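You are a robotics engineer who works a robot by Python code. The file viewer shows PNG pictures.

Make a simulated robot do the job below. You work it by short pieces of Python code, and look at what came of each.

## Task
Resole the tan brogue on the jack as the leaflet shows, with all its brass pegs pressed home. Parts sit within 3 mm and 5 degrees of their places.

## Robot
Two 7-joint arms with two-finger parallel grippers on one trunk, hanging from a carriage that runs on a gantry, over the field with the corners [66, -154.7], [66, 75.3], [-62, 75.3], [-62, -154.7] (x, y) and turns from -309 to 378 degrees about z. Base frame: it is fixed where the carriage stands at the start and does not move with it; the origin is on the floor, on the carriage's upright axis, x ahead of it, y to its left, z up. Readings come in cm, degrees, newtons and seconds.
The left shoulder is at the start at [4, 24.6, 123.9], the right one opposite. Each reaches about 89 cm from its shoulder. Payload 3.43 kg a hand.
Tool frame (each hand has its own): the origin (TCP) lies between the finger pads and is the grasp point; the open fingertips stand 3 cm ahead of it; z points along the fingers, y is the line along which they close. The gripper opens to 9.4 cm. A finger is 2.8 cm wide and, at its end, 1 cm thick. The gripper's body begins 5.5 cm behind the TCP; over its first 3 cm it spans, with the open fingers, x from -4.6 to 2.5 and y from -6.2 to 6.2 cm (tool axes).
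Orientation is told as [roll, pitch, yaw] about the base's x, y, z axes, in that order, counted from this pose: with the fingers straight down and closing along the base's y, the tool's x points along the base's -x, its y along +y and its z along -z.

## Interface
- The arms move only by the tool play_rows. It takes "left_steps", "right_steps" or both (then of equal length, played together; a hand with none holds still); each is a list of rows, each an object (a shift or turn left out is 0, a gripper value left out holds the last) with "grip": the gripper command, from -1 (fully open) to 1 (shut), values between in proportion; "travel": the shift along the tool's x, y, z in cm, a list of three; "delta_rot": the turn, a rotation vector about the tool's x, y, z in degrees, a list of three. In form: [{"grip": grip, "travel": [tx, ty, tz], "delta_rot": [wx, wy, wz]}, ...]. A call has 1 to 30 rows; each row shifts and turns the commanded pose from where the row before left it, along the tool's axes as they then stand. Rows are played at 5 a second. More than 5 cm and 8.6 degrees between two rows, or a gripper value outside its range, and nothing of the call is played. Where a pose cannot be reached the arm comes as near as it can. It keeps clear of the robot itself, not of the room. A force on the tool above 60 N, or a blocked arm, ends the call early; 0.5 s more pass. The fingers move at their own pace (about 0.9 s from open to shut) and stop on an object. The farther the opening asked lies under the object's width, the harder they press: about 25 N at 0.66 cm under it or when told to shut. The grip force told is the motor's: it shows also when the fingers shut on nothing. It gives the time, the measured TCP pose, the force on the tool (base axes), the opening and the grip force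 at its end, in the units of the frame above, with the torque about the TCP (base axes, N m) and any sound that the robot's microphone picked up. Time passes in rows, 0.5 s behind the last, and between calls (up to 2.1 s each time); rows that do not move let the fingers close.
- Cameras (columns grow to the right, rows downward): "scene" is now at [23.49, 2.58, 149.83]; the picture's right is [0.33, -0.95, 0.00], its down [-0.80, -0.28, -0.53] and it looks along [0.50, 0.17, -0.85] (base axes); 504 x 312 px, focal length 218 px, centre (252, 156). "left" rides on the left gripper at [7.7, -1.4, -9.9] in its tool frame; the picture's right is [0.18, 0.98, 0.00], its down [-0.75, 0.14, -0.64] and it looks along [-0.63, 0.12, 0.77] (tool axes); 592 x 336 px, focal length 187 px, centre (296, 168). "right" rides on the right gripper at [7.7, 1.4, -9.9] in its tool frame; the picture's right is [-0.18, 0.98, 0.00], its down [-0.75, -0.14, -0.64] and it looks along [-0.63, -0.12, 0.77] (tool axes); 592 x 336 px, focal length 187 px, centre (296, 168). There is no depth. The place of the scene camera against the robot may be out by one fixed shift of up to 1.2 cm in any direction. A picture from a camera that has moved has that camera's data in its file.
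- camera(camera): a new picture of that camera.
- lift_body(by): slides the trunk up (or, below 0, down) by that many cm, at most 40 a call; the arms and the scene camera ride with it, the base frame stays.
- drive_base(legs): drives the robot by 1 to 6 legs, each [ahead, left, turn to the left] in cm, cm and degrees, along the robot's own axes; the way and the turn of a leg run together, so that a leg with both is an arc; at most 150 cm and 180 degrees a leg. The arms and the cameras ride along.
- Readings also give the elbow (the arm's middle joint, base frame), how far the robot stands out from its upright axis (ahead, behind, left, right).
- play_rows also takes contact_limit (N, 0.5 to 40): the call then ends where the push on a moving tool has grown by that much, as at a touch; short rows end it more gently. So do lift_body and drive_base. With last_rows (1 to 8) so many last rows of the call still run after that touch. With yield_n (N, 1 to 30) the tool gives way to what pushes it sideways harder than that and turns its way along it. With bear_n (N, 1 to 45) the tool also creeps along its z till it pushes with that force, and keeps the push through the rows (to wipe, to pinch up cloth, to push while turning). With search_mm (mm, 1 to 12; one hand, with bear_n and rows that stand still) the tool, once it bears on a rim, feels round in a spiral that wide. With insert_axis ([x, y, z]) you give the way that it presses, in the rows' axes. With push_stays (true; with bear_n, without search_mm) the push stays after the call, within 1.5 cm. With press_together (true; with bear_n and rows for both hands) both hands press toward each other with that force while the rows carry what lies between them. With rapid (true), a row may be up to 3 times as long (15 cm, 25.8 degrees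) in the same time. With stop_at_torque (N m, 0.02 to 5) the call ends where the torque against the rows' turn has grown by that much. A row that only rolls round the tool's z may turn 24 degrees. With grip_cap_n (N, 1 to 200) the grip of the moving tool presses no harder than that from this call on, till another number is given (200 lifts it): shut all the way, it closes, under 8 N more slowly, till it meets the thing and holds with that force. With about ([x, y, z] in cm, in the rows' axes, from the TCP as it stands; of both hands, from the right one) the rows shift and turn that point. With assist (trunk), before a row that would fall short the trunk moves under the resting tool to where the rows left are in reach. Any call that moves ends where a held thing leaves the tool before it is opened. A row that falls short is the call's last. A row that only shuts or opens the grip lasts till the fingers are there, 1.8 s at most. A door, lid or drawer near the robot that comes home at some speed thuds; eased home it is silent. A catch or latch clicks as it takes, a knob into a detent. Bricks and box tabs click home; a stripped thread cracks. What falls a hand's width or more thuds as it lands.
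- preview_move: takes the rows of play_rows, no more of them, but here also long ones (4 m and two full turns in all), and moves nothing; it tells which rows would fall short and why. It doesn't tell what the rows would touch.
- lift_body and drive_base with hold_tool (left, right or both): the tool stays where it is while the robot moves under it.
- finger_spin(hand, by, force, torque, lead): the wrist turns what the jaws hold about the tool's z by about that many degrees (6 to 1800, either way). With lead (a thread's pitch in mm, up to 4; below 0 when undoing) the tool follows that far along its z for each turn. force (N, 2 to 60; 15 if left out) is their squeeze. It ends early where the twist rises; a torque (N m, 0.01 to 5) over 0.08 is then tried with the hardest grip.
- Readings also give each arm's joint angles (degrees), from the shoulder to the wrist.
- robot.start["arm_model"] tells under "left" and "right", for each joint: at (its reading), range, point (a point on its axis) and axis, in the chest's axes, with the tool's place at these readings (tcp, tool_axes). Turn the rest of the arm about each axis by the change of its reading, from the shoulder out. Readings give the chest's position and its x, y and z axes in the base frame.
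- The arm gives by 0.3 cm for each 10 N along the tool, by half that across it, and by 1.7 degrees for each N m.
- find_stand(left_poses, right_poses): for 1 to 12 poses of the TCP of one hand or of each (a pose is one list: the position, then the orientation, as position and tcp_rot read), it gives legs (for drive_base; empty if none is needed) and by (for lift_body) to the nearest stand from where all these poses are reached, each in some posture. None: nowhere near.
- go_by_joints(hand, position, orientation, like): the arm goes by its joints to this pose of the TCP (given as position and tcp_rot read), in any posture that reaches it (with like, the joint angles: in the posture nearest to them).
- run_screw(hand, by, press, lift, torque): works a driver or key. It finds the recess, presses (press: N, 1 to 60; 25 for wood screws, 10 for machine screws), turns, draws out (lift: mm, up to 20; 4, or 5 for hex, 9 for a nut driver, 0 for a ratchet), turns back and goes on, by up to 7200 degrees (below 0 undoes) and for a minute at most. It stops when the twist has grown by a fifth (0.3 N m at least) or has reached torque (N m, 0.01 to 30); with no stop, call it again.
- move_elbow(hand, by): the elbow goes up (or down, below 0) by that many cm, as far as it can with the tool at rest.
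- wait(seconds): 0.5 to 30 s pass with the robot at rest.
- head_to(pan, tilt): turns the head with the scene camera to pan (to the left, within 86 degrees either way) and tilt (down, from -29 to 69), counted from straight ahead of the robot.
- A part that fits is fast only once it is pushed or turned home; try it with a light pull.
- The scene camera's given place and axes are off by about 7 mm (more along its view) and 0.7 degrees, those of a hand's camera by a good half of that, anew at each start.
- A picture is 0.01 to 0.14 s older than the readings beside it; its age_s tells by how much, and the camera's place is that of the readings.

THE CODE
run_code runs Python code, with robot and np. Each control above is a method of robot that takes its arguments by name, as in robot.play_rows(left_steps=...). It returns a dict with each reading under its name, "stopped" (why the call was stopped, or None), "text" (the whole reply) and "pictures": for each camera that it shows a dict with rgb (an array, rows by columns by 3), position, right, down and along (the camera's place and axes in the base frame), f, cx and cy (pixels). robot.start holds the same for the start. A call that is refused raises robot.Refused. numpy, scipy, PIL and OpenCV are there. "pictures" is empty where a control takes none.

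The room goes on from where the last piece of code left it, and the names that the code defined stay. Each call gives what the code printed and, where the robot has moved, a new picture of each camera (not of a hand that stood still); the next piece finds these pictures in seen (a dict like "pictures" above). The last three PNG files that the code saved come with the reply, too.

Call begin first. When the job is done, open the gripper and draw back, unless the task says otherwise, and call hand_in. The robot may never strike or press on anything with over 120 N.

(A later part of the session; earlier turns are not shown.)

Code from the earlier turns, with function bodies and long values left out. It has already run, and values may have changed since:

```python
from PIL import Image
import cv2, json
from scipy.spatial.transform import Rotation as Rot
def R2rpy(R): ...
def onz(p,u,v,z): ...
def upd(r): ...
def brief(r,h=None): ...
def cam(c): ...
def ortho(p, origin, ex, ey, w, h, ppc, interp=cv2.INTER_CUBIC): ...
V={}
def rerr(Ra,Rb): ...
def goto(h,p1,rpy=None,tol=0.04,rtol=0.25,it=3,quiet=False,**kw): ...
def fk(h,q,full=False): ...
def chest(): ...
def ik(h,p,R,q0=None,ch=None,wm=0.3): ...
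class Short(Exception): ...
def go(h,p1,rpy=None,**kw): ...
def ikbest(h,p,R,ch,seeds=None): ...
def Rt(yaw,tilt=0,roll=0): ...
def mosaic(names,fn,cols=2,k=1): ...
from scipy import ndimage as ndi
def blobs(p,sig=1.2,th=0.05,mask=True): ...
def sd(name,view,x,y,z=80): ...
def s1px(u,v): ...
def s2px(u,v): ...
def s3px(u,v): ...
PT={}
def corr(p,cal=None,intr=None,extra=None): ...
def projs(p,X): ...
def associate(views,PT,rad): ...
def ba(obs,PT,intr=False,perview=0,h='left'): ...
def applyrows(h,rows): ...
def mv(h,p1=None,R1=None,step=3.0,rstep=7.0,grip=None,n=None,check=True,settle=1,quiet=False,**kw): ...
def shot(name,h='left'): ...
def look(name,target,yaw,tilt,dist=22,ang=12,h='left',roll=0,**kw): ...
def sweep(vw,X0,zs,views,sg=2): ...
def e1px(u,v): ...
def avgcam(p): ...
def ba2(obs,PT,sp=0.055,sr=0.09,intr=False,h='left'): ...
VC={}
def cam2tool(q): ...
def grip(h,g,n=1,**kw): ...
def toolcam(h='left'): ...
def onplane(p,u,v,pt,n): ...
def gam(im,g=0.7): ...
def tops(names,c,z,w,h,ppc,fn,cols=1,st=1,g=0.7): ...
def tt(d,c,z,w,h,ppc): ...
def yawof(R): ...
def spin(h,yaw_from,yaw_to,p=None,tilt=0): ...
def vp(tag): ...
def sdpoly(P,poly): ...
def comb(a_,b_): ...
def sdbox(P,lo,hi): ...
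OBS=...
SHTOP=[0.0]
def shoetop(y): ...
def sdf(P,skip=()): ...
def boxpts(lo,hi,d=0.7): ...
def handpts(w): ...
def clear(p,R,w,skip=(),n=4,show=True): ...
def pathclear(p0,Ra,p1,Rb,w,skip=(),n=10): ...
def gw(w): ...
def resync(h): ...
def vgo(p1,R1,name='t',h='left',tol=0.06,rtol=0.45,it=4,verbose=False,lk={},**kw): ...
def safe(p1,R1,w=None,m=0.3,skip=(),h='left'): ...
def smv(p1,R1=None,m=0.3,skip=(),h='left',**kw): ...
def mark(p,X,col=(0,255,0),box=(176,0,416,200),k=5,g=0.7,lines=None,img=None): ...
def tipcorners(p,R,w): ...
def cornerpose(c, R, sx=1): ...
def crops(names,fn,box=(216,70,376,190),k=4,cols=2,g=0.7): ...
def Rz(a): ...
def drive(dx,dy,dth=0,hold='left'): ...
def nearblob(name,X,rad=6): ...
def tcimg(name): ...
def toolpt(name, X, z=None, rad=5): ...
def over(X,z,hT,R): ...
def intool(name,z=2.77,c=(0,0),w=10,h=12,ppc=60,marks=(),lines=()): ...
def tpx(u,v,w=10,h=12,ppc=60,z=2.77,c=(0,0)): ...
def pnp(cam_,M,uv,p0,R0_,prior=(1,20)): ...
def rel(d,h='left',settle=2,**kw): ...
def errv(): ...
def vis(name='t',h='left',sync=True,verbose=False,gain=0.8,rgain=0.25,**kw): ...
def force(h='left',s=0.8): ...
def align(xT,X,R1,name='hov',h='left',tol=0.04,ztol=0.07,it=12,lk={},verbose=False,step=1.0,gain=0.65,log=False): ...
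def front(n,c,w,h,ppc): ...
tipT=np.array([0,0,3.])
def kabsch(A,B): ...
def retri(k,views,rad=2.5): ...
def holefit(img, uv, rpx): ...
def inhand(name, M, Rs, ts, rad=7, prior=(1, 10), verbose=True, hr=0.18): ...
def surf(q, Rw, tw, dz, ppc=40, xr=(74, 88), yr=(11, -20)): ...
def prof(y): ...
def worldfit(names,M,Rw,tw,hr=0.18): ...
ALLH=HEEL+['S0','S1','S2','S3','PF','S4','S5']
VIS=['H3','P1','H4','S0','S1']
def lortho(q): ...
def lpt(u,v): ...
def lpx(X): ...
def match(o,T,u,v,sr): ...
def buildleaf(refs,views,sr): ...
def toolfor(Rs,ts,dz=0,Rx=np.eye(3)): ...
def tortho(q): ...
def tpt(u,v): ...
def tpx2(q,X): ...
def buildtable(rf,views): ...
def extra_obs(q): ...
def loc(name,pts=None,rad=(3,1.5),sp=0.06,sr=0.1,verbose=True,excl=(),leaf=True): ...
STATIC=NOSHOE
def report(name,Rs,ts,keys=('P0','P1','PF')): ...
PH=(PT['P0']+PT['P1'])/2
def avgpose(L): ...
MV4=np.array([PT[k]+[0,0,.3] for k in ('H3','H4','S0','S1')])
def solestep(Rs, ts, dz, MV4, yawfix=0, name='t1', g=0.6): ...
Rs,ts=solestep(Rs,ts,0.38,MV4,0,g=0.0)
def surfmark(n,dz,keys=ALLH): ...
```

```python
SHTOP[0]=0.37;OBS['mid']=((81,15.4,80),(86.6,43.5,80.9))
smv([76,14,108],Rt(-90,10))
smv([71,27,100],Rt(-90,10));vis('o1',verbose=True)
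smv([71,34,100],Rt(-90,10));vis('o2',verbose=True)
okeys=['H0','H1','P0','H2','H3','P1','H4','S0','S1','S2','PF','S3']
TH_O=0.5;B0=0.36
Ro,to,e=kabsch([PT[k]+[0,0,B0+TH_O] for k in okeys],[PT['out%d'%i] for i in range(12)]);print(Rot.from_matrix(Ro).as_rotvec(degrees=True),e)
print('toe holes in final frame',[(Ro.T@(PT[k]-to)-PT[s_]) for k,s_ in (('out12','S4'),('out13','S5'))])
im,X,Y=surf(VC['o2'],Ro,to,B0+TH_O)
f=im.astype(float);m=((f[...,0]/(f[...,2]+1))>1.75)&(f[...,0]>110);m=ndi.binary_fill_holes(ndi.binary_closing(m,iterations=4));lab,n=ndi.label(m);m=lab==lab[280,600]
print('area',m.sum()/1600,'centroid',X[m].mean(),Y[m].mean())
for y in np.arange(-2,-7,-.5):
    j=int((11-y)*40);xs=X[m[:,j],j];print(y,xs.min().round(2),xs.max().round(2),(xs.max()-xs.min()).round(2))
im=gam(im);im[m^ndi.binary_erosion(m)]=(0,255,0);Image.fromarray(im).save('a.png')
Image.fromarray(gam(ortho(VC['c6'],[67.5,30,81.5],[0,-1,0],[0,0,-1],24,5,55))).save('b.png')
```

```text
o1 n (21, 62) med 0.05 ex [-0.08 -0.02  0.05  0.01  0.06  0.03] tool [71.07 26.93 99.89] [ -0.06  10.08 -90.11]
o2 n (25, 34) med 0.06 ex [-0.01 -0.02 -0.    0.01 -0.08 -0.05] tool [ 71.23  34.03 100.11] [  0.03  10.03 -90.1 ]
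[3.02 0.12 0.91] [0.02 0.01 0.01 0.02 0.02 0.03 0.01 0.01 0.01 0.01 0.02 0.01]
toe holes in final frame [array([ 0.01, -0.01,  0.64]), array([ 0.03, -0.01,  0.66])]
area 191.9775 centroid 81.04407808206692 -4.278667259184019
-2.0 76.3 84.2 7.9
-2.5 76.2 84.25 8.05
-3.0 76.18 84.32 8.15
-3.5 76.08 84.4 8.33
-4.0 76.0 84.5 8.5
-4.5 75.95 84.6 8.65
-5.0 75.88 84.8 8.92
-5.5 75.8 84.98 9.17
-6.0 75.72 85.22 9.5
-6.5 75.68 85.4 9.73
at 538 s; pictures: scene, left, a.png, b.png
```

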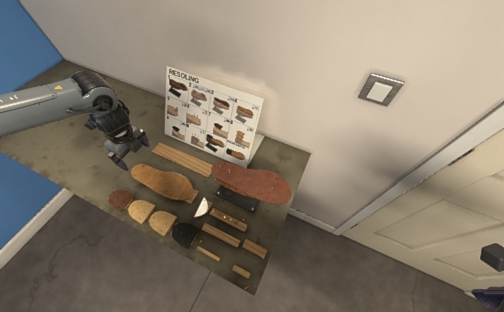

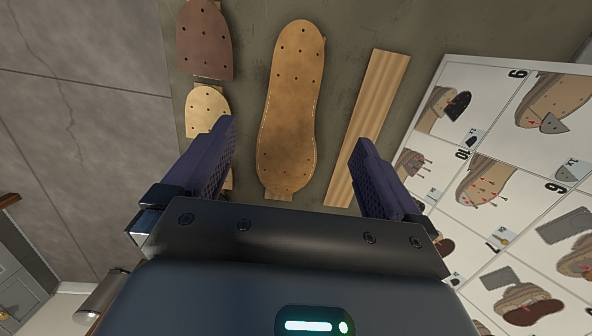

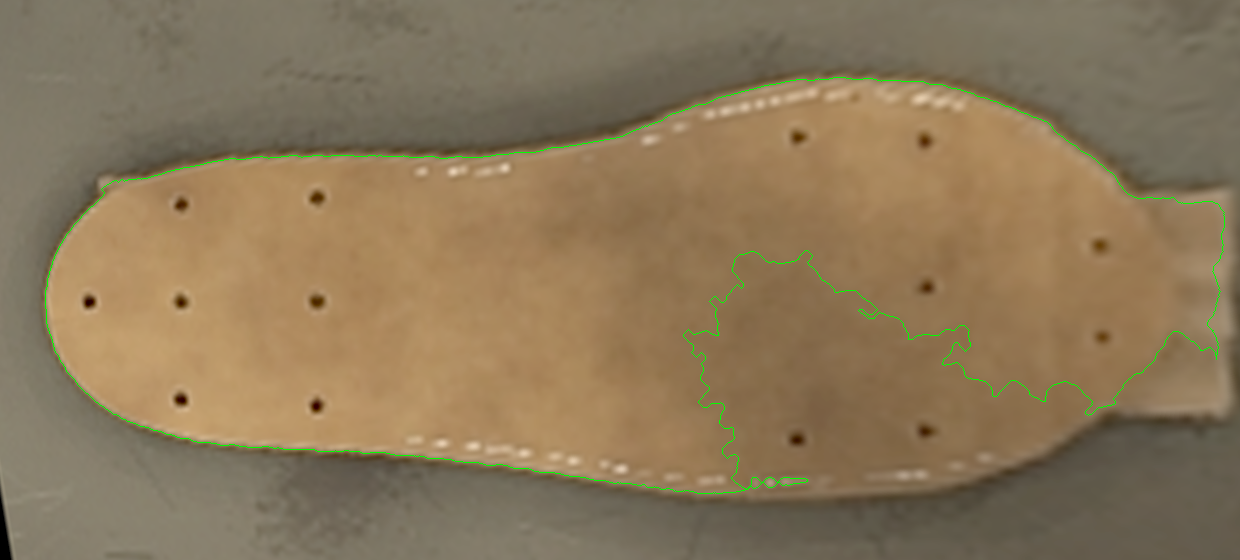

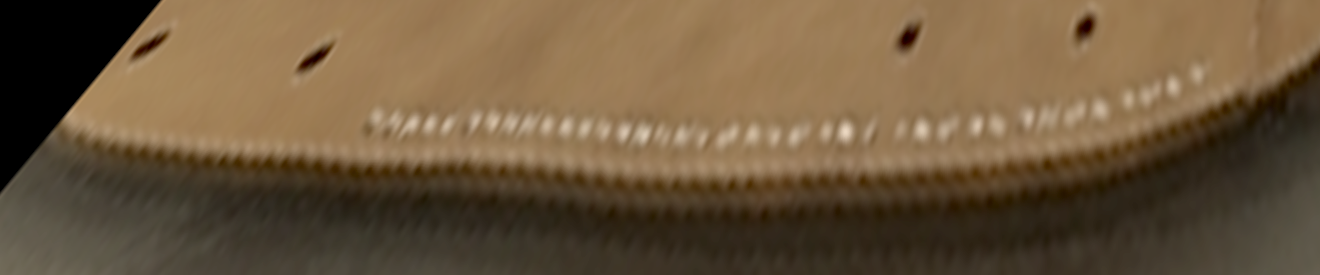

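```python
Rfin=Rt(-90,-10.5);cfin=np.array([80.28,-3.2,96.22+B0])
Rg=Ro@Rfin;cg=Ro@cfin+to;print(cg,R2rpy(Rg));clear(cg-Rg@tipT,Rg,9.4,skip=('out',))
smv(cg+[0,0,4]-Rg@tipT,Rg);vis()
align(tipT,cg+[0,0,1.1],Rg,tol=0.06,ztol=0.15,it=6,name='mg0')
Rnom=Rfin.T;tnom=-Rfin.T@(cfin-Rfin@tipT)
MV=np.array([PT[k]+[0,0,B0+TH_O] for k in VIS]);MV4=np.array([PT[k]+[0,0,B0+TH_O] for k in ('H3','H4','S0','S1')])
Image.fromarray(intool('mg0',z=3.6,w=13,h=16,c=(1,0),ppc=45,lines=[[(-1.4,-4.82),(1.4,-4.82)],[(-1.4,4.82),(1.4,4.82)]])).save('b.png')
align(tipT,cg,Rg,tol=0.1,ztol=0.05,it=6,name='mg0')
STATIC=[k for k in STATIC if k[:3]!='out']
r=grip('left',1);r=upd(robot.wait(seconds=0.7));brief(r,'left');t,Rv=vis('mg1',sync=False);print(t,R2rpy(Rv))
inhand('mg0',MV,Rnom,tnom);Rs,ts=inhand('mg1',MV,Rnom,tnom)
r=rel([0,0,1.0],n=4,quiet=False);shot('mg2');Rs,ts=inhand('mg2',MV,Rs,ts)
r=rel([0,0,1.0],n=4,quiet=False);shot('mg3');Rs,ts=inhand('mg3',MV,Rs,ts);print(force(s=3));shot('mg4');Rs,ts=inhand('mg4',MV,Rs,ts)
mosaic([intool(n,z=2.5,w=13,h=16,c=(1,0),ppc=36) for n in ('mg0','mg1','mg4')],'a.png',3)
```

```text
[71.05 31.64 81.6 ] [ -0.09  -7.47 -89.07]
[(1.41, 'fingers', 'table'), (2.88, 'fingers', 'lifts'), (4.25, 'fingers', 'mid'), (8.53, 'body', 'lifts')]
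align 3 err [0.023, -0.049, 0.004] rot [-0.34  0.1  -0.08] F [-0.7, -0.3, 1.0] 
align 1 err [-0.043, 0.028, -0.014] rot [-0.4   0.18 -0.06] F [-0.8, 1.0, -0.6] 
left t 544.3 pos [71.12, 32.06, 84.59] rot [0.0, -7.2, -89.2] F [-0.2, -0.4, 1.2] T [0.01, 0.0, 0.03] w 8.89 g 25.2 stop None
[71.06 32.06 84.62] [ -0.08  -7.2  -89.26]
mg0 n 5 maxres 0.05 centre [1.38 0.37 2.5 ] rot vs nominal [-0.08  0.52 -0.04]
mg1 n 5 maxres 0.22 centre [1.47 0.24 2.54] rot vs nominal [ 0.36  0.13 -0.19]
left t 545.6 pos [71.05, 31.99, 85.53] rot [0.0, -7.2, -89.2] F [-0.2, -0.1, -0.5] T [0.01, -0.01, -0.01] w 8.89 g 25.0 stop None
    cmd [71.01 32.06 85.56] meas-cmd [ 0.04 -0.07 -0.03] rot err 0.31 q [81.9, 66.4, -125.0, 75.0, -46.3, 14.0, 13.3]
mg2 n 5 maxres 0.23 centre [1.47 0.24 2.54] rot vs nominal [ 0.37  0.12 -0.22]
left t 546.9 pos [71.0, 32.0, 86.5] rot [0.0, -7.2, -89.2] F [-0.3, 0.0, -0.7] T [0.0, -0.03, -0.03] w 8.89 g 24.4 stop None
    cmd [71.01 32.06 86.56] meas-cmd [-0.01 -0.06 -0.06] rot err 0.31 q [83.4, 67.4, -124.7, 76.3, -48.1, 13.5, 13.0]
mg3 n 5 maxres 0.22 centre [1.47 0.24 2.54] rot vs nominal [ 0.29  0.07 -0.2 ]
[-0.04 -0.16 -1.23]
mg4 n 5 maxres 0.24 centre [1.47 0.24 2.54] rot vs nominal [ 0.26  0.07 -0.21]
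at 550 s; pictures: scene, left, b.png, a.png
```

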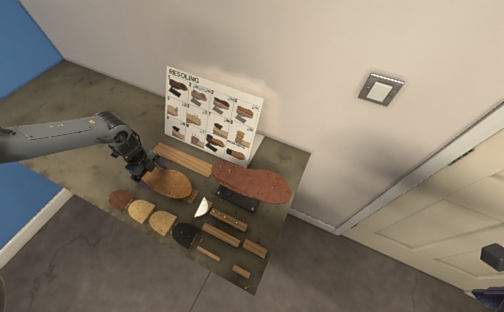

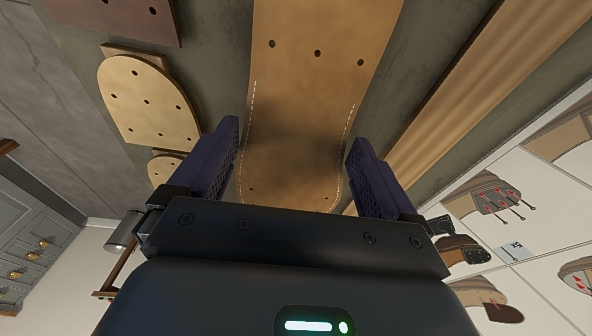

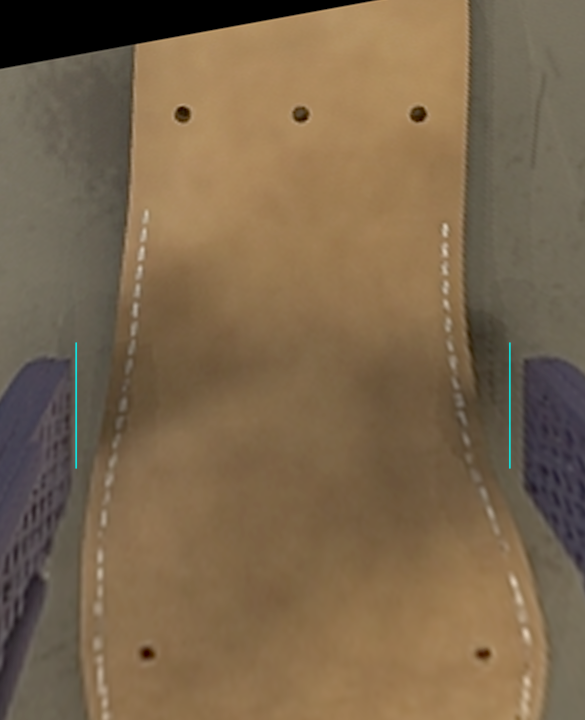

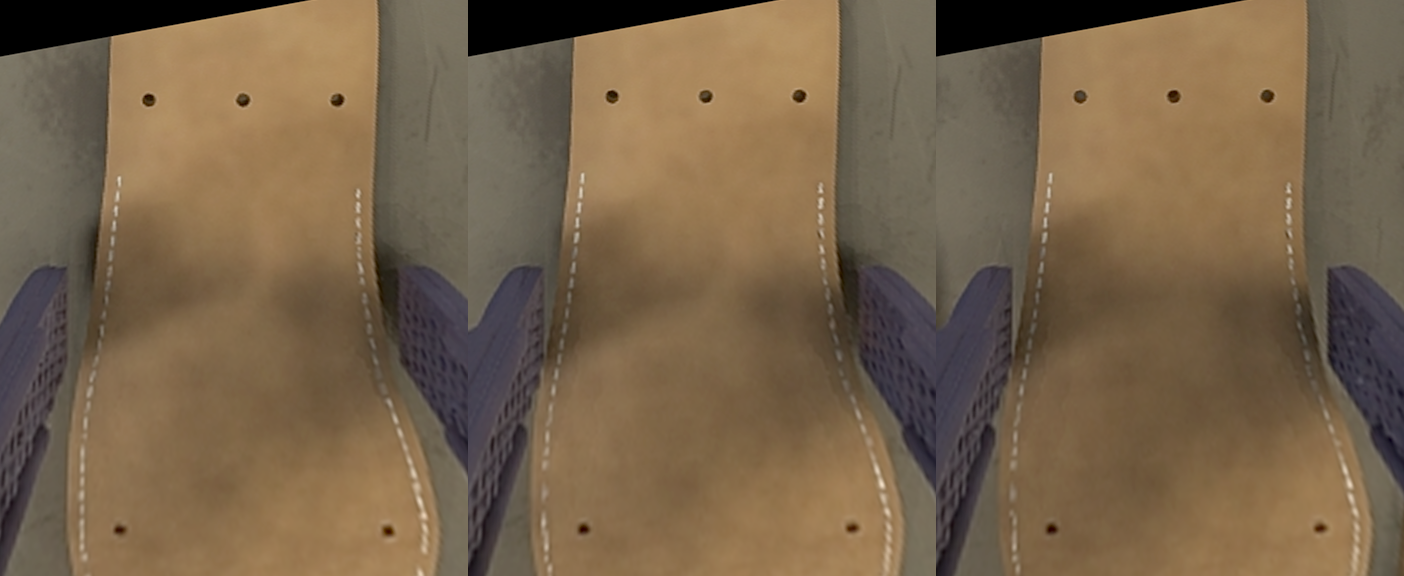

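```python
mv('left',[73,31,106],step=1.5,quiet=True);shot('t1');Rs,ts=inhand('t1',MV,Rs,ts)
pf_,Rf_=toolfor(Rs,ts,6)
smv(pf_,Rf_,step=1.2);vis('t2',verbose=True);Rs,ts=inhand('t2',MV,Rs,ts)
pf_,Rf_=toolfor(Rs,ts,3.6);mv('left',pf_,Rf_,step=0.7,quiet=True);vis('t2',verbose=True);a0=inhand('t2',MV,Rs,ts);report('t2',*a0)
Rs,ts=a0;Rf_=Rs.T
align(Rs@PH+ts,PH+[0,0,3.05],Rf_,tol=0.1,ztol=0.1,it=3);a1=inhand('hov',MV,Rs,ts)
Rs,ts=avgpose([a0,a1]);Rf_=Rs.T
align(Rs@PH+ts,PH+[0,0,2.76],Rf_,tol=0.03,ztol=0.06,log=True);a1=inhand('hov',MV,Rs,ts);report('hov',*a1)
f0=force();r=rel([0,0,-0.5],n=1);f1=force();vis('t1',sync=False);a2=inhand('t1',MV,Rs,ts);report('t1',*a2);print(f0,f1)
mosaic([intool(n,z=2.5,w=9,h=4,c=(6.5,0),ppc=130) for n in ('hov','t1')],'a.png',1)
```

```text
t1 n 5 maxres 0.2 centre [1.47 0.24 2.5 ] rot vs nominal [ 0.29  0.49 -0.14]
t2 n (3, 10) med 0.05 ex [ 0.01  0.03  0.05  0.02 -0.03  0.02] tool [ 80.46  -2.76 105.69] [  0.54 -10.68 -90.18]
t2 n 5 maxres 0.14 centre [1.47 0.24 2.53] rot vs nominal [ 0.28  0.19 -0.1 ]
t2 n (3, 10) med 0.04 ex [ 0.01  0.01  0.01  0.01 -0.03 -0.02] tool [ 80.26  -2.54 103.08] [  0.55 -10.7  -90.2 ]
t2 n 5 maxres 0.14 centre [1.47 0.23 2.54] rot vs nominal [ 0.29  0.09 -0.1 ]
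  P0 [-0.06, 0.15, 3.52] | P1 [-0.06, 0.15, 3.53] | PF [-0.08, 0.16, 3.56] rot [-0.11 -0.24 -0.05]
align 2 err [0.032, -0.023, -0.041] rot [-0.21 -0.2  -0.08] F [-1.0, 0.1, -1.5] 
hov n 5 maxres 0.17 centre [1.47 0.24 2.55] rot vs nominal [ 0.38  0.09 -0.12]
align 12 err [-0.047, -0.011, -0.082] rot [-0.16 -0.18 -0.06] F [-0.2, 0.6, -1.4] [[-0.03, 0.03, 0.0], [0.01, -0.05, 0.06], [0.17, 0.03, 0.02], [0.07, -0.03, 0.04], [0.08, -0.02, 0.05], [-0.11, 0.03, -0.02], [-0.02, -0.06, 0.02], [0.07, -0.01, 0.01], [-0.09, 0.03, -0.04], [-0.01, 0.08, 0.01], [0.06, 0.03, 0.05], [-0.05, -0.01, -0.08]]
hov n 5 maxres 0.23 centre [1.47 0.24 2.54] rot vs nominal [ 0.35  0.03 -0.12]
  P0 [-0.05, -0.01, 2.66] | P1 [-0.05, -0.01, 2.68] | PF [-0.07, -0.01, 2.74] rot [-0.22 -0.16 -0.06]
t1 n 5 maxres 0.11 centre [1.45 0.24 2.47] rot vs nominal [ 0.38  1.05 -0.15]
  P0 [0.02, 0.02, 2.38] | P1 [0.02, 0.02, 2.33] | PF [0.01, -0.01, 2.11] rot [ 0.86 -0.14 -0.02]
[ 0.19  0.17 -1.21] [-0.14 -0.23 -0.96]
at 570 s; pictures: scene, left, a.png
```

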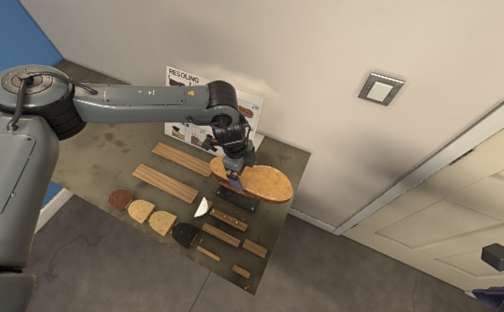

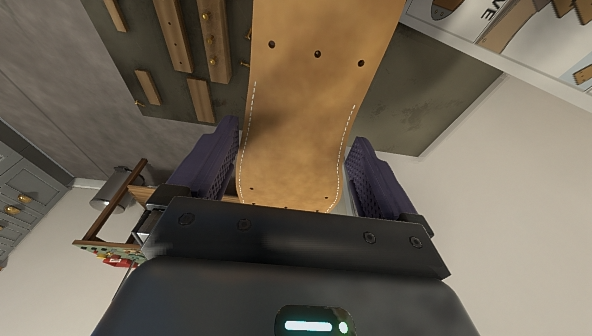

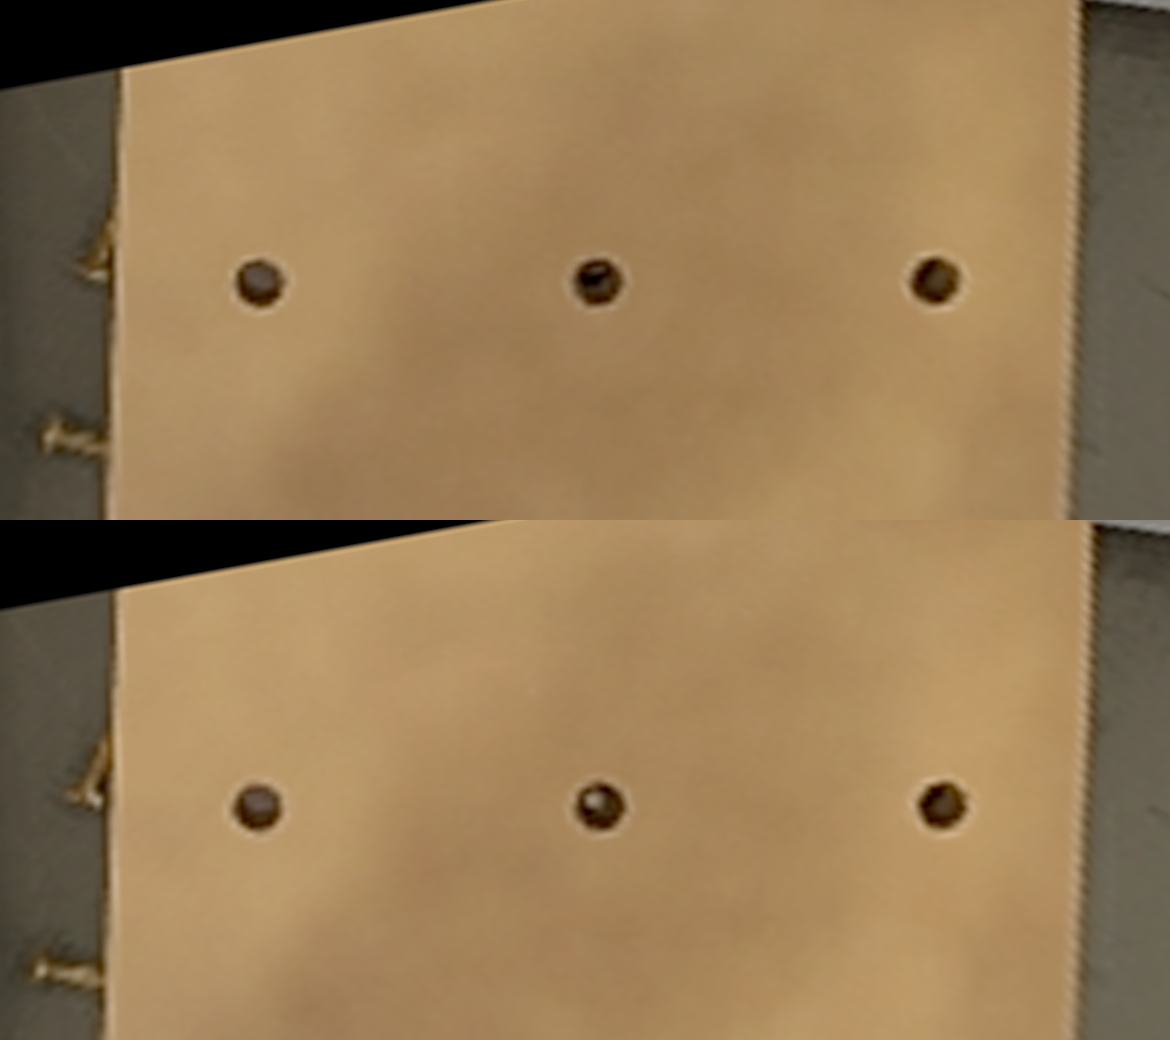

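```python
Rs,ts=a2
for dz in (0.35,0.4): Rs,ts=solestep(Rs,ts,dz,MV4,0,g=0.7)
Image.fromarray(intool('t1',z=2.5,w=9,h=4,c=(6.5,0),ppc=130)).save('a.png')
```

```text
P0 [-0.02, 0.03, 2.19] | P1 [-0.03, 0.03, 2.09] | PF [-0.08, -0.03, 1.63] rot [ 1.73 -0.31 -0.18]
     F [1.24, 0.29, -1.17] 8.92 pitch in hand [ 0.33  1.96 -0.11]
  P0 [0.03, 0.04, 1.89] | P1 [0.02, 0.04, 1.76] | PF [-0.03, -0.02, 1.21] rot [ 2.08 -0.23 -0.14]
     F [0.25, -0.53, -0.8] 8.92 pitch in hand [ 0.3   2.4  -0.13]
at 571 s; pictures: scene, left, a.png
```

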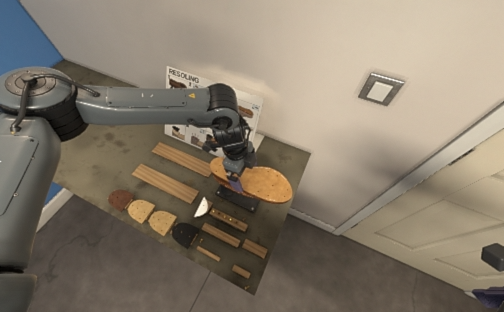

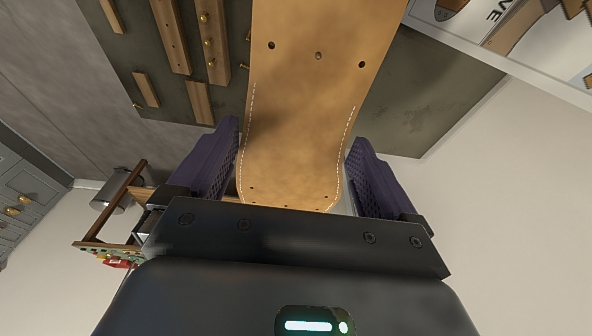

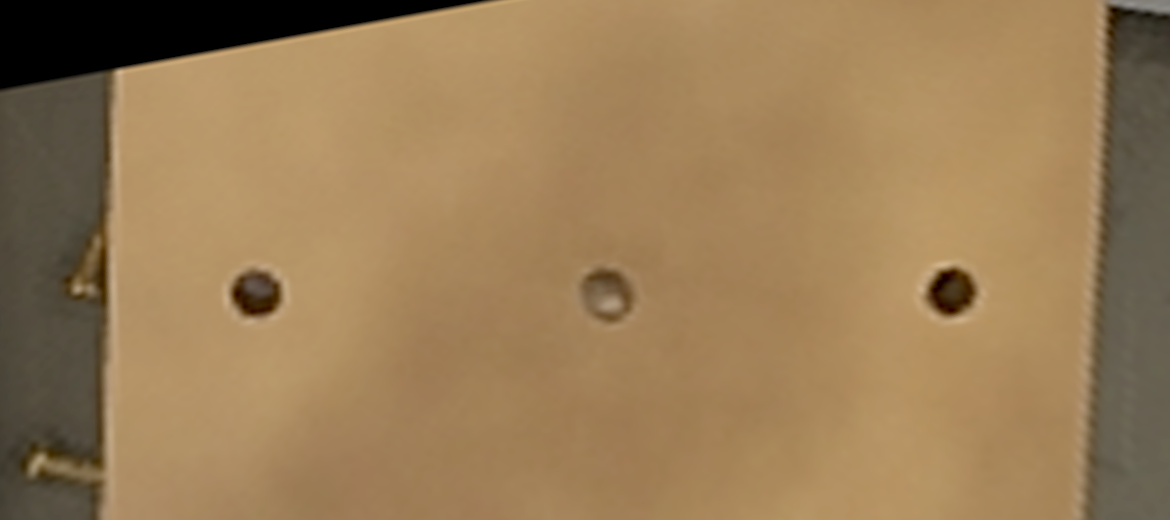

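```python
Rs,ts=solestep(Rs,ts,0.35,MV4,0.05,g=0.5)
```

```text
P0 [0.02, 0.05, 1.95] | P1 [0.01, 0.05, 1.69] | PF [-0.05, -0.05, 0.55] rot [ 4.28 -0.18 -0.22]
     F [1.55, 0.91, -0.5] 8.92 pitch in hand [ 0.42  4.39 -0.05]
at 572 s; pictures: scene, left
```

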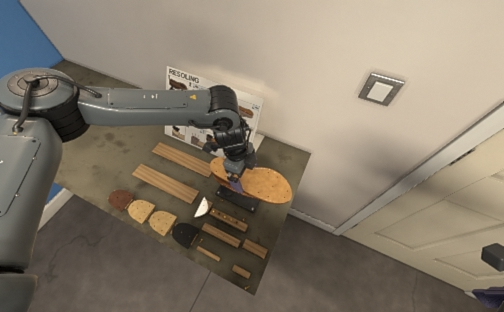

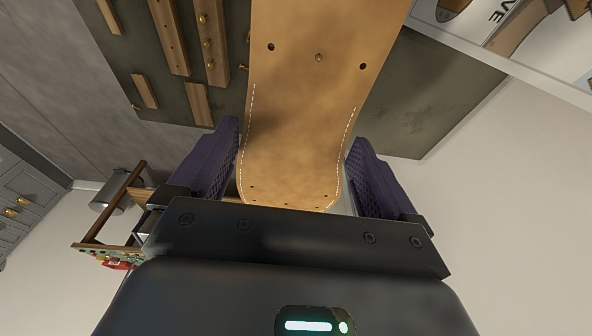

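```python
r=rel([0.06,0.03,0],n=1);vis('t1',sync=False);print(r['left_mean force'])
Rs,ts=solestep(Rs,ts,0.3,MV4,0.0,g=0.0)
Rs,ts=solestep(Rs,ts,0.3,MV4,0.0,g=0.0)
```

```text
[0.73, 0.6, -0.35]
  P0 [0.03, 0.05, 1.88] | P1 [0.03, 0.05, 1.62] | PF [0.01, -0.05, 0.48] rot [ 4.3  -0.03 -0.07]
     F [-1.48, 2.62, 5.77] 8.92 pitch in hand [ 0.42  4.71 -0.11]
  P0 [0.01, 0.03, 0.89] | P1 [0.01, 0.02, 0.79] | PF [-0.01, -0.03, 0.35] rot [ 1.66 -0.27 -0.03]
     F [-1.43, 2.48, 1.4] 8.91 pitch in hand [ 0.25  1.94 -0.03]
at 574 s; pictures: scene, left
```

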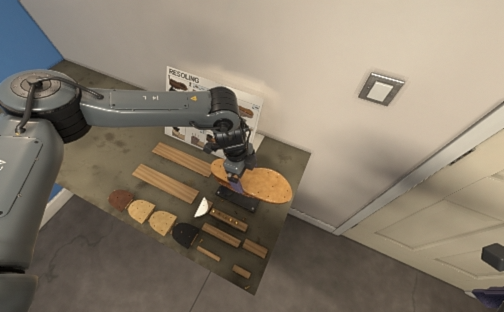

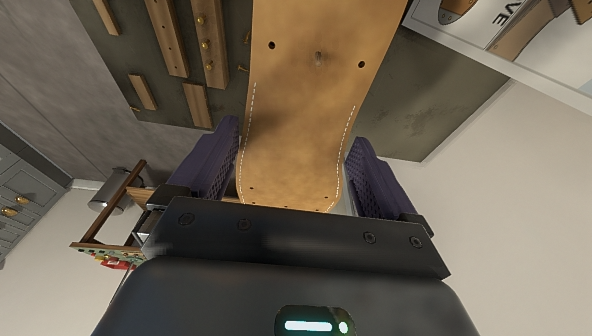

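```python
rel([-0.04,0.04,0],n=1);vis('t1',sync=False)
Rs,ts=solestep(Rs,ts,0.3,MV4,0.0,g=0.0)
Rs,ts=solestep(Rs,ts,0.2,MV4,0.0,g=0.0)
r=grip('left',-1);upd(robot.wait(seconds=0.5));print(force());rel([0,0,4],step=1.0);vis('t1',verbose=True)
smv([81,-10,108],Rt(-90,12));vis('t2',verbose=True)
smv([81,0,108],Rt(-90,10));vis('t3',verbose=True)
Rw,tw=worldfit(['t1','t2','t3'],np.array([PT[k]+[0,0,.86] for k in ['H0','H1','H2','H3','H4','S0','S1','S2','S3']]),np.eye(3),np.zeros(3))
mosaic([surfmark('t2',.86),surfmark('t3',.86)],'a.png',1)
SHTOP[0]=0.87
smv([72,-4,107],Rt(-50,-20));smv([71,-4,99.5],Rt(-15,-45));vis('side2')
Image.fromarray(front('side2',[77,-4,96],30,7,48)).save('b.png')
```

```text
P0 [0.03, -0.01, 0.41] | P1 [0.02, -0.01, 0.39] | PF [-0.02, -0.03, 0.28] rot [ 0.42 -0.   -0.14]
     F [-0.57, 2.15, 0.49] 8.91 pitch in hand [ 0.49  0.57 -0.  ]
  P0 [0.03, -0.01, 0.18] | P1 [0.02, -0.01, 0.16] | PF [-0.02, -0.02, 0.08] rot [ 0.32 -0.09 -0.13]
     F [0.73, 3.33, 0.33] 8.91 pitch in hand [0.49 0.39 0.  ]
[ 0.18 -0.22  0.39]
t1 n (3, 12) med 0.04 ex [ 0.02 -0.02 -0.   -0.07 -0.03 -0.03] tool [ 80.32  -2.63 103.62] [  0.68 -10.59 -90.11]
t2 n (4, 4) med 0.03 ex [-0.02  0.01  0.02  0.02  0.06 -0.04] tool [ 80.92 -10.15 107.97] [ -0.29  12.04 -89.98]
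t3 n (10, 52) med 0.06 ex [-0.01  0.02  0.08 -0.08  0.02  0.02] tool [ 80.99   0.05 108.04] [  0.07   9.99 -89.94]
worldfit 17 [-0.03 -0.01  0.   -0.1   0.11 -0.06] medres 0.0662523219104898
at 587 s; pictures: scene, left, a.png, b.png
```

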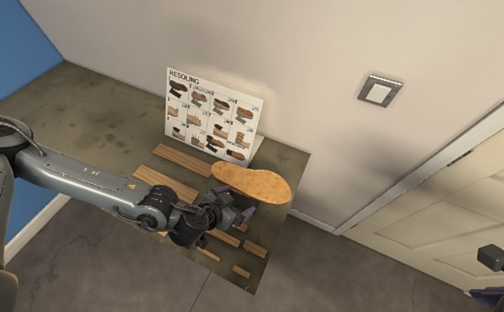

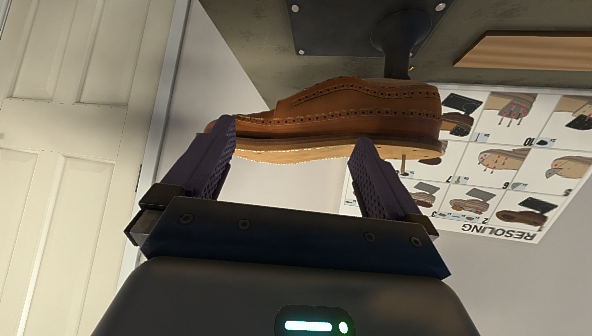

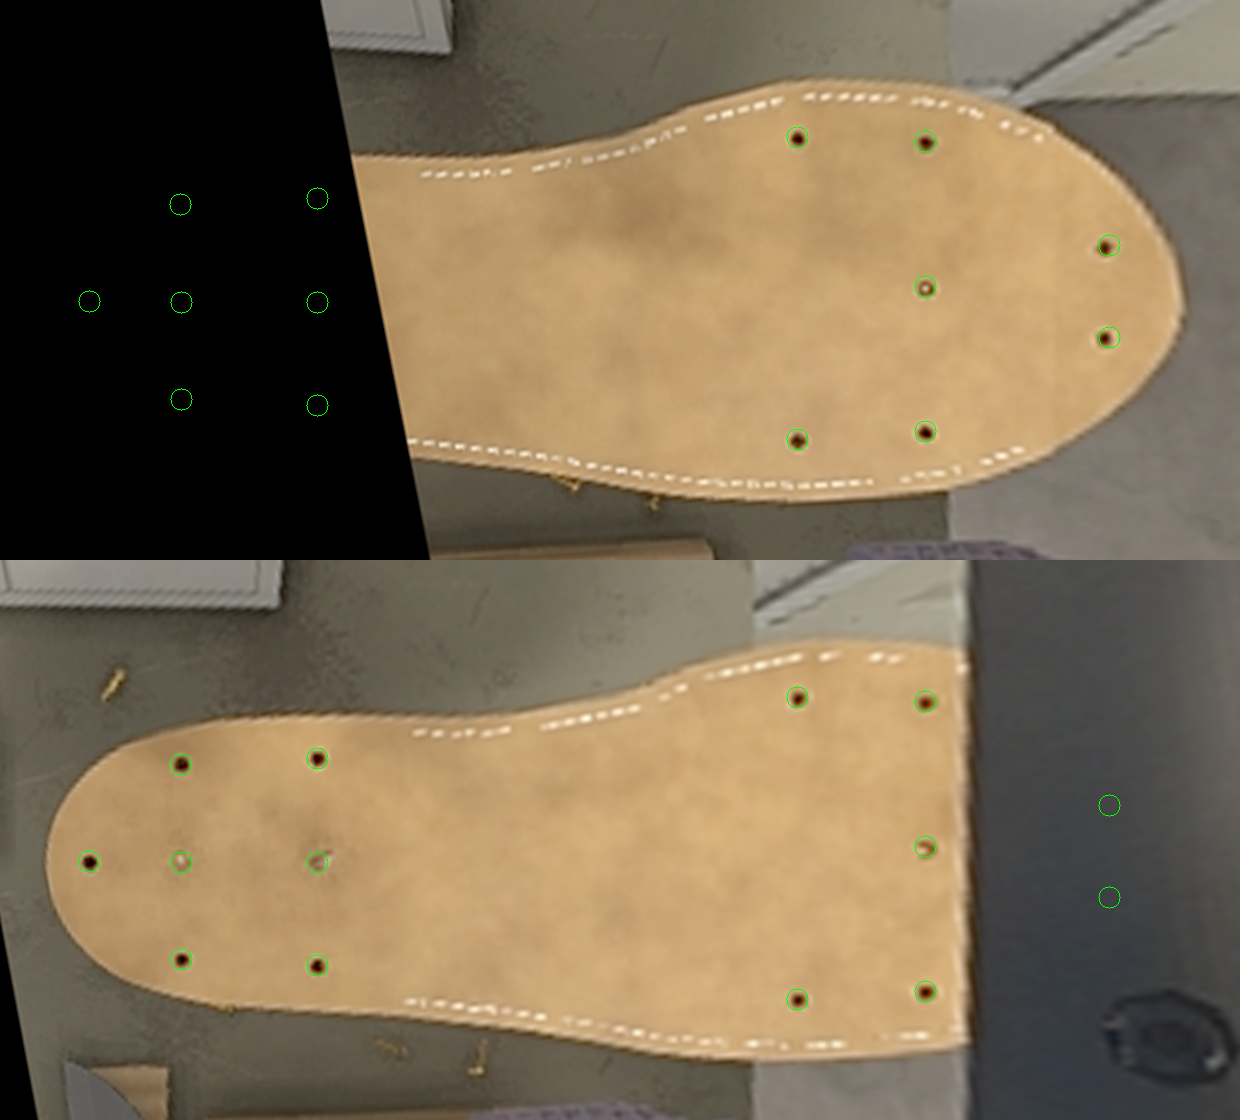

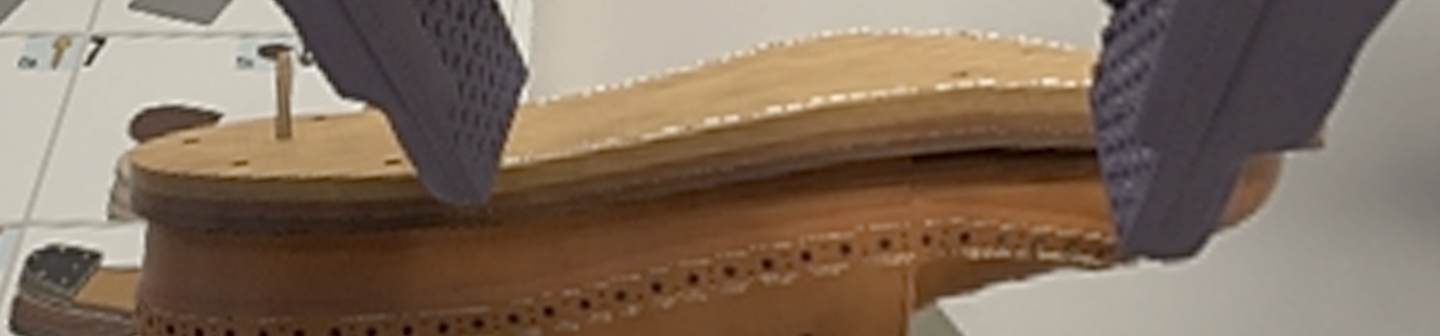

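```python
for k in ['H0','H1','H2','H3','H4','S0','S1','S2','S3']: PT['o'+k]=Rw@(PT[k]+[0,0,.86])+tw;STATIC.append('o'+k)
for k in ['S4','S5']: PT['o'+k]=Rw@(PT[k]+[0,0,.65])+tw;STATIC.append('o'+k)
OBS['out']=((68.3,14.5,80),(74.2,43.5,80.9))
STATIC=[k for k in STATIC if k[:3]!='toe']
smv([66,8,102],Rt(-60,-10))
look('p1',(69,10,81),-84,5,19,ang=12,quiet=True);loc('p1')
look('p2',(69,10,81),-20,-5,19,ang=12,quiet=True);loc('p2')
smv([62,12,96],Rt(-100,0));smv([62,14,94],Rt(-180,0))
R=Rt(-174,0);smv([63,10,89],R);vis('p3',verbose=True)
tops(['p1','p2','p3','c11'],(69.2,9.5),81,7,10,70,'a.png',cols=2)
print([retri(k,['p1','p2','p3','c11','c10','c8']) for k in ('toe0','toe1')])
```

```text
p1 n (8, 4) med 0.07 ex [-0.05  0.   -0.02  0.02 -0.07  0.04] tool [69.14  5.53 89.21] [  0.03   5.15 -84.04]
p2 n (6, 4) med 0.06 ex [ 0.02 -0.05 -0.03  0.07 -0.04  0.08] tool [71.84  8.75 89.96] [  0.05  -4.8  -19.95]
p3 n (25, 0) med 0.06 ex [ 0.01  0.04 -0.05  0.03 -0.01 -0.06] tool [62.84 10.06 89.06] [  -0.     -0.19 -174.22]
[(array([67.98,  9.61, 81.  ]), 6), (array([70.29,  9.86, 80.96]), 4)]
at 601 s; pictures: scene, left, a.png
```

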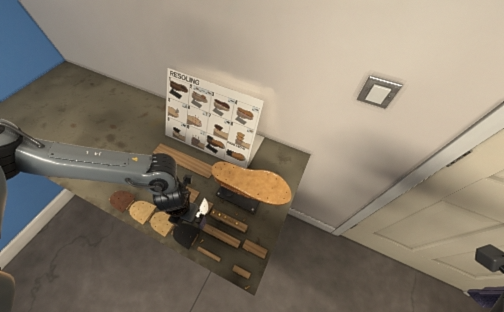

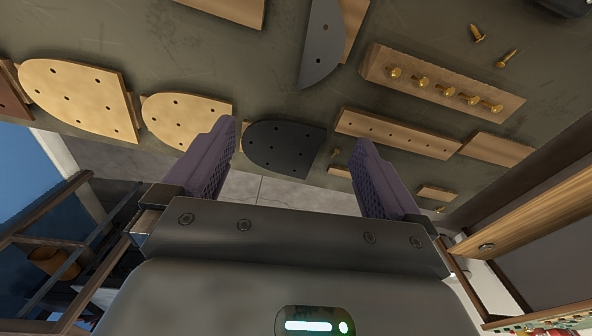

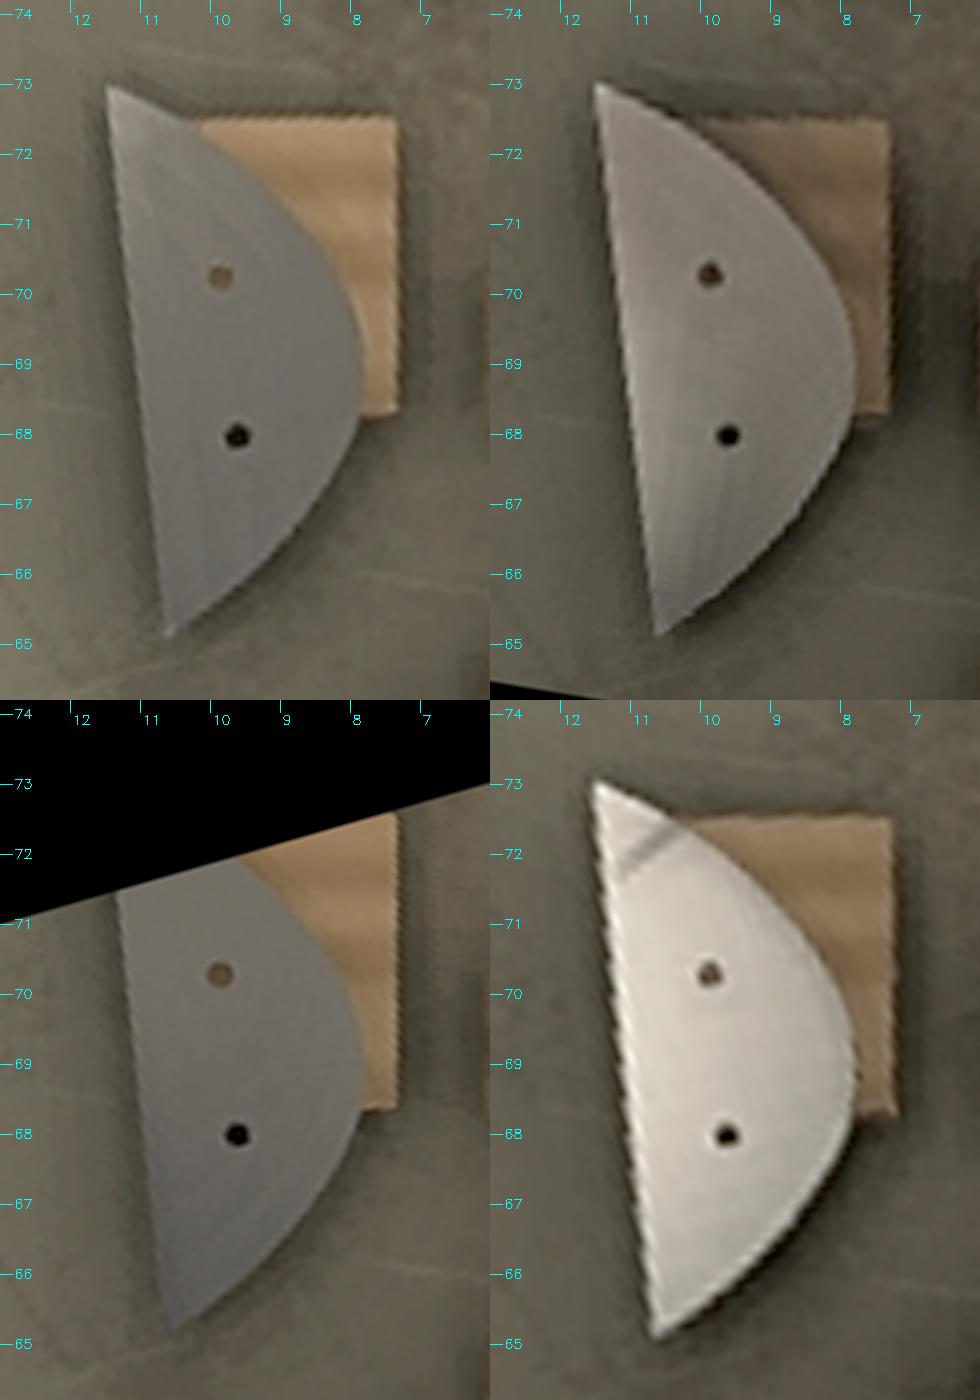

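```python
OBS['toe']=((68.3,7.25,80),(72.55,10.4,80.8))
TPH=[np.array([70.29,9.86,81.0]),np.array([67.98,9.61,81.0])]
R=Rt(6.2,0);u_=np.array([-np.sin(np.radians(6.2)),np.cos(np.radians(6.2)),0]);c=(TPH[0]+TPH[1])/2-u_*0.31+[0.05,0,0];c[2]=80.83
grip('left',gw(4.0))
smv([62,12,97],Rt(-100,0));smv([66,10,94],Rt(-10,0));clear(c-R@tipT,R,4.0)
smv(c+[0,0,3]-R@tipT,R);vis()
align(tipT,c+[0,0,0.6],R,tol=0.08,ztol=0.1,it=4,name='tp0')
r=rel([0,0,-0.7],n=4,contact_limit=2.5,quiet=False);t,Rv=vis('tp0');print(t+Rv@tipT)
r=grip('left',1,grip_cap_n=15);r=upd(robot.wait(seconds=0.7));brief(r,'left');t,Rv=vis('tp1',sync=False);print(t+Rv@tipT)
def holes_world(name,Xs,hr=0.18):
    out=[]
    for X in Xs:
        uv,z=projs(VC[name],X);o=holefit(V[name]['rgb'],uv[0],hr*187/z[0]);out.append(None if o is None else onz(VC[name],*o,X[2]))
    return out
hw=holes_world('tp1',TPH);print(hw);HT=[Rv.T@(x-t) for x in hw];print(HT)
r=rel([0,0,2.0],n=4,quiet=False);shot('tp2')
mosaic([intool(n,z=HT[0][2],w=6,h=10,marks=HT,ppc=70) for n in ('tp0','tp1','tp2')],'b.png',3)
```

```text
[(0.03, 'fingers', 'toe'), (0.34, 'fingers', 'lrack'), (0.47, 'fingers', 'lpegs'), (0.83, 'fingers', 'table')]
align 2 err [0.019, -0.022, 0.017] rot [0.15 0.16 0.14] F [1.2, 0.2, -0.5] 
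left t 611.5 pos [69.25, 9.34, 83.82] rot [0.3, 0.2, 6.2] F [0.4, 0.2, 0.5] T [0.02, -0.06, 0.0] w 4.01 g 0.0 stop stopped in row 4 (left hand): the force on the tool changed by as much as was asked; the commanded pose now lies on the row's line, as far along as the tool got
    cmd [69.25  9.34 83.82] meas-cmd [0. 0. 0.] rot err 0.0 q [69.9, 53.2, -108.7, 98.7, -57.1, -16.8, 138.6]
[69.3   9.37 80.8 ]
left t 613.7 pos [69.34, 9.49, 83.94] rot [0.0, -0.1, 6.2] F [0.3, 0.8, 5.4] T [0.01, 0.02, 0.0] w 0.0 g 3.0 stop None
[69.34  9.51 81.01]
[None, None]
Traceback (most recent call last):
  File "code99", line 16, in <module>
    hw=holes_world('tp1',TPH);print(hw);HT=[Rv.T@(x-t) for x in hw];print(HT)
                                                  ~^~
TypeError: unsupported operand type(s) for -: 'NoneType' and 'float'
at 614 s; pictures: scene, left
```

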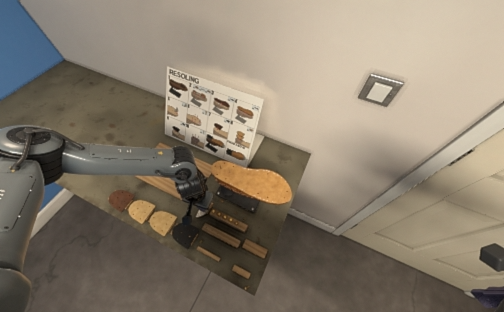

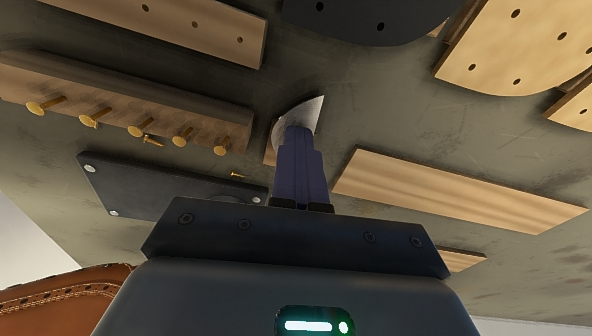

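```python
r=rel([0,0,1.5],n=2,quiet=False);grip('left',gw(5));vis('tp2')
mosaic([intool(n,z=2.8 if n!='tp2' else 4.2,w=7,h=10,ppc=65) for n in ('tp0','tp1','tp2')],'b.png',3)
A_=((69.2,9.5),81,7,10,70)
for k,d in {'c_far':dict(p1=(106,85),p2=(595,82),c11=(593,780)),'c_near':dict(p1=(167,638),p2=(656,637),p3=(168,1337),c11=(655,1340)),'rest_corner':dict(p1=(398,119),p2=(889,120),p3=(397,815),c11=(892,818)),'rest_c2':dict(p1=(398,414),p2=(890,414),p3=(397,1108),c11=(895,1114))}.items(): print(k,tt(d,*A_))
mosaic([np.array(Image.fromarray(gam(V[n]['rgb'])).crop(b_).resize((700,560),Image.BICUBIC)) for n,b_ in (('f5',(470,75,570,155)),('c6',(250,85,350,165)))],'a.png')
```

```text
left t 614.4 pos [69.34, 9.49, 83.95] rot [0.0, -0.1, 6.1] F [0.1, 0.4, 1.1] T [-0.01, 0.02, 0.03] w 0.0 g 3.0 stop stopped in row 2 (left hand): the held thing left the tool; the commanded pose is now the measured one
    cmd [69.34  9.49 83.95] meas-cmd [0. 0. 0.] rot err 0.0 q [69.9, 53.6, -108.4, 99.0, -56.9, -16.8, 138.2]
c_far (array([72.98, 11.49, 81.1 ]), [0.03, 0.01, 0.04])
c_near (array([65.09, 10.62, 81.03]), [0.0, 0.01, 0.03, 0.03])
rest_corner (array([72.57,  7.27, 80.82]), [0.02, 0.01, 0.01, 0.0])
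rest_c2 (array([68.33,  7.24, 80.74]), [0.03, 0.03, 0.01, 0.01])
at 615 s; pictures: scene, left, b.png, a.png
```

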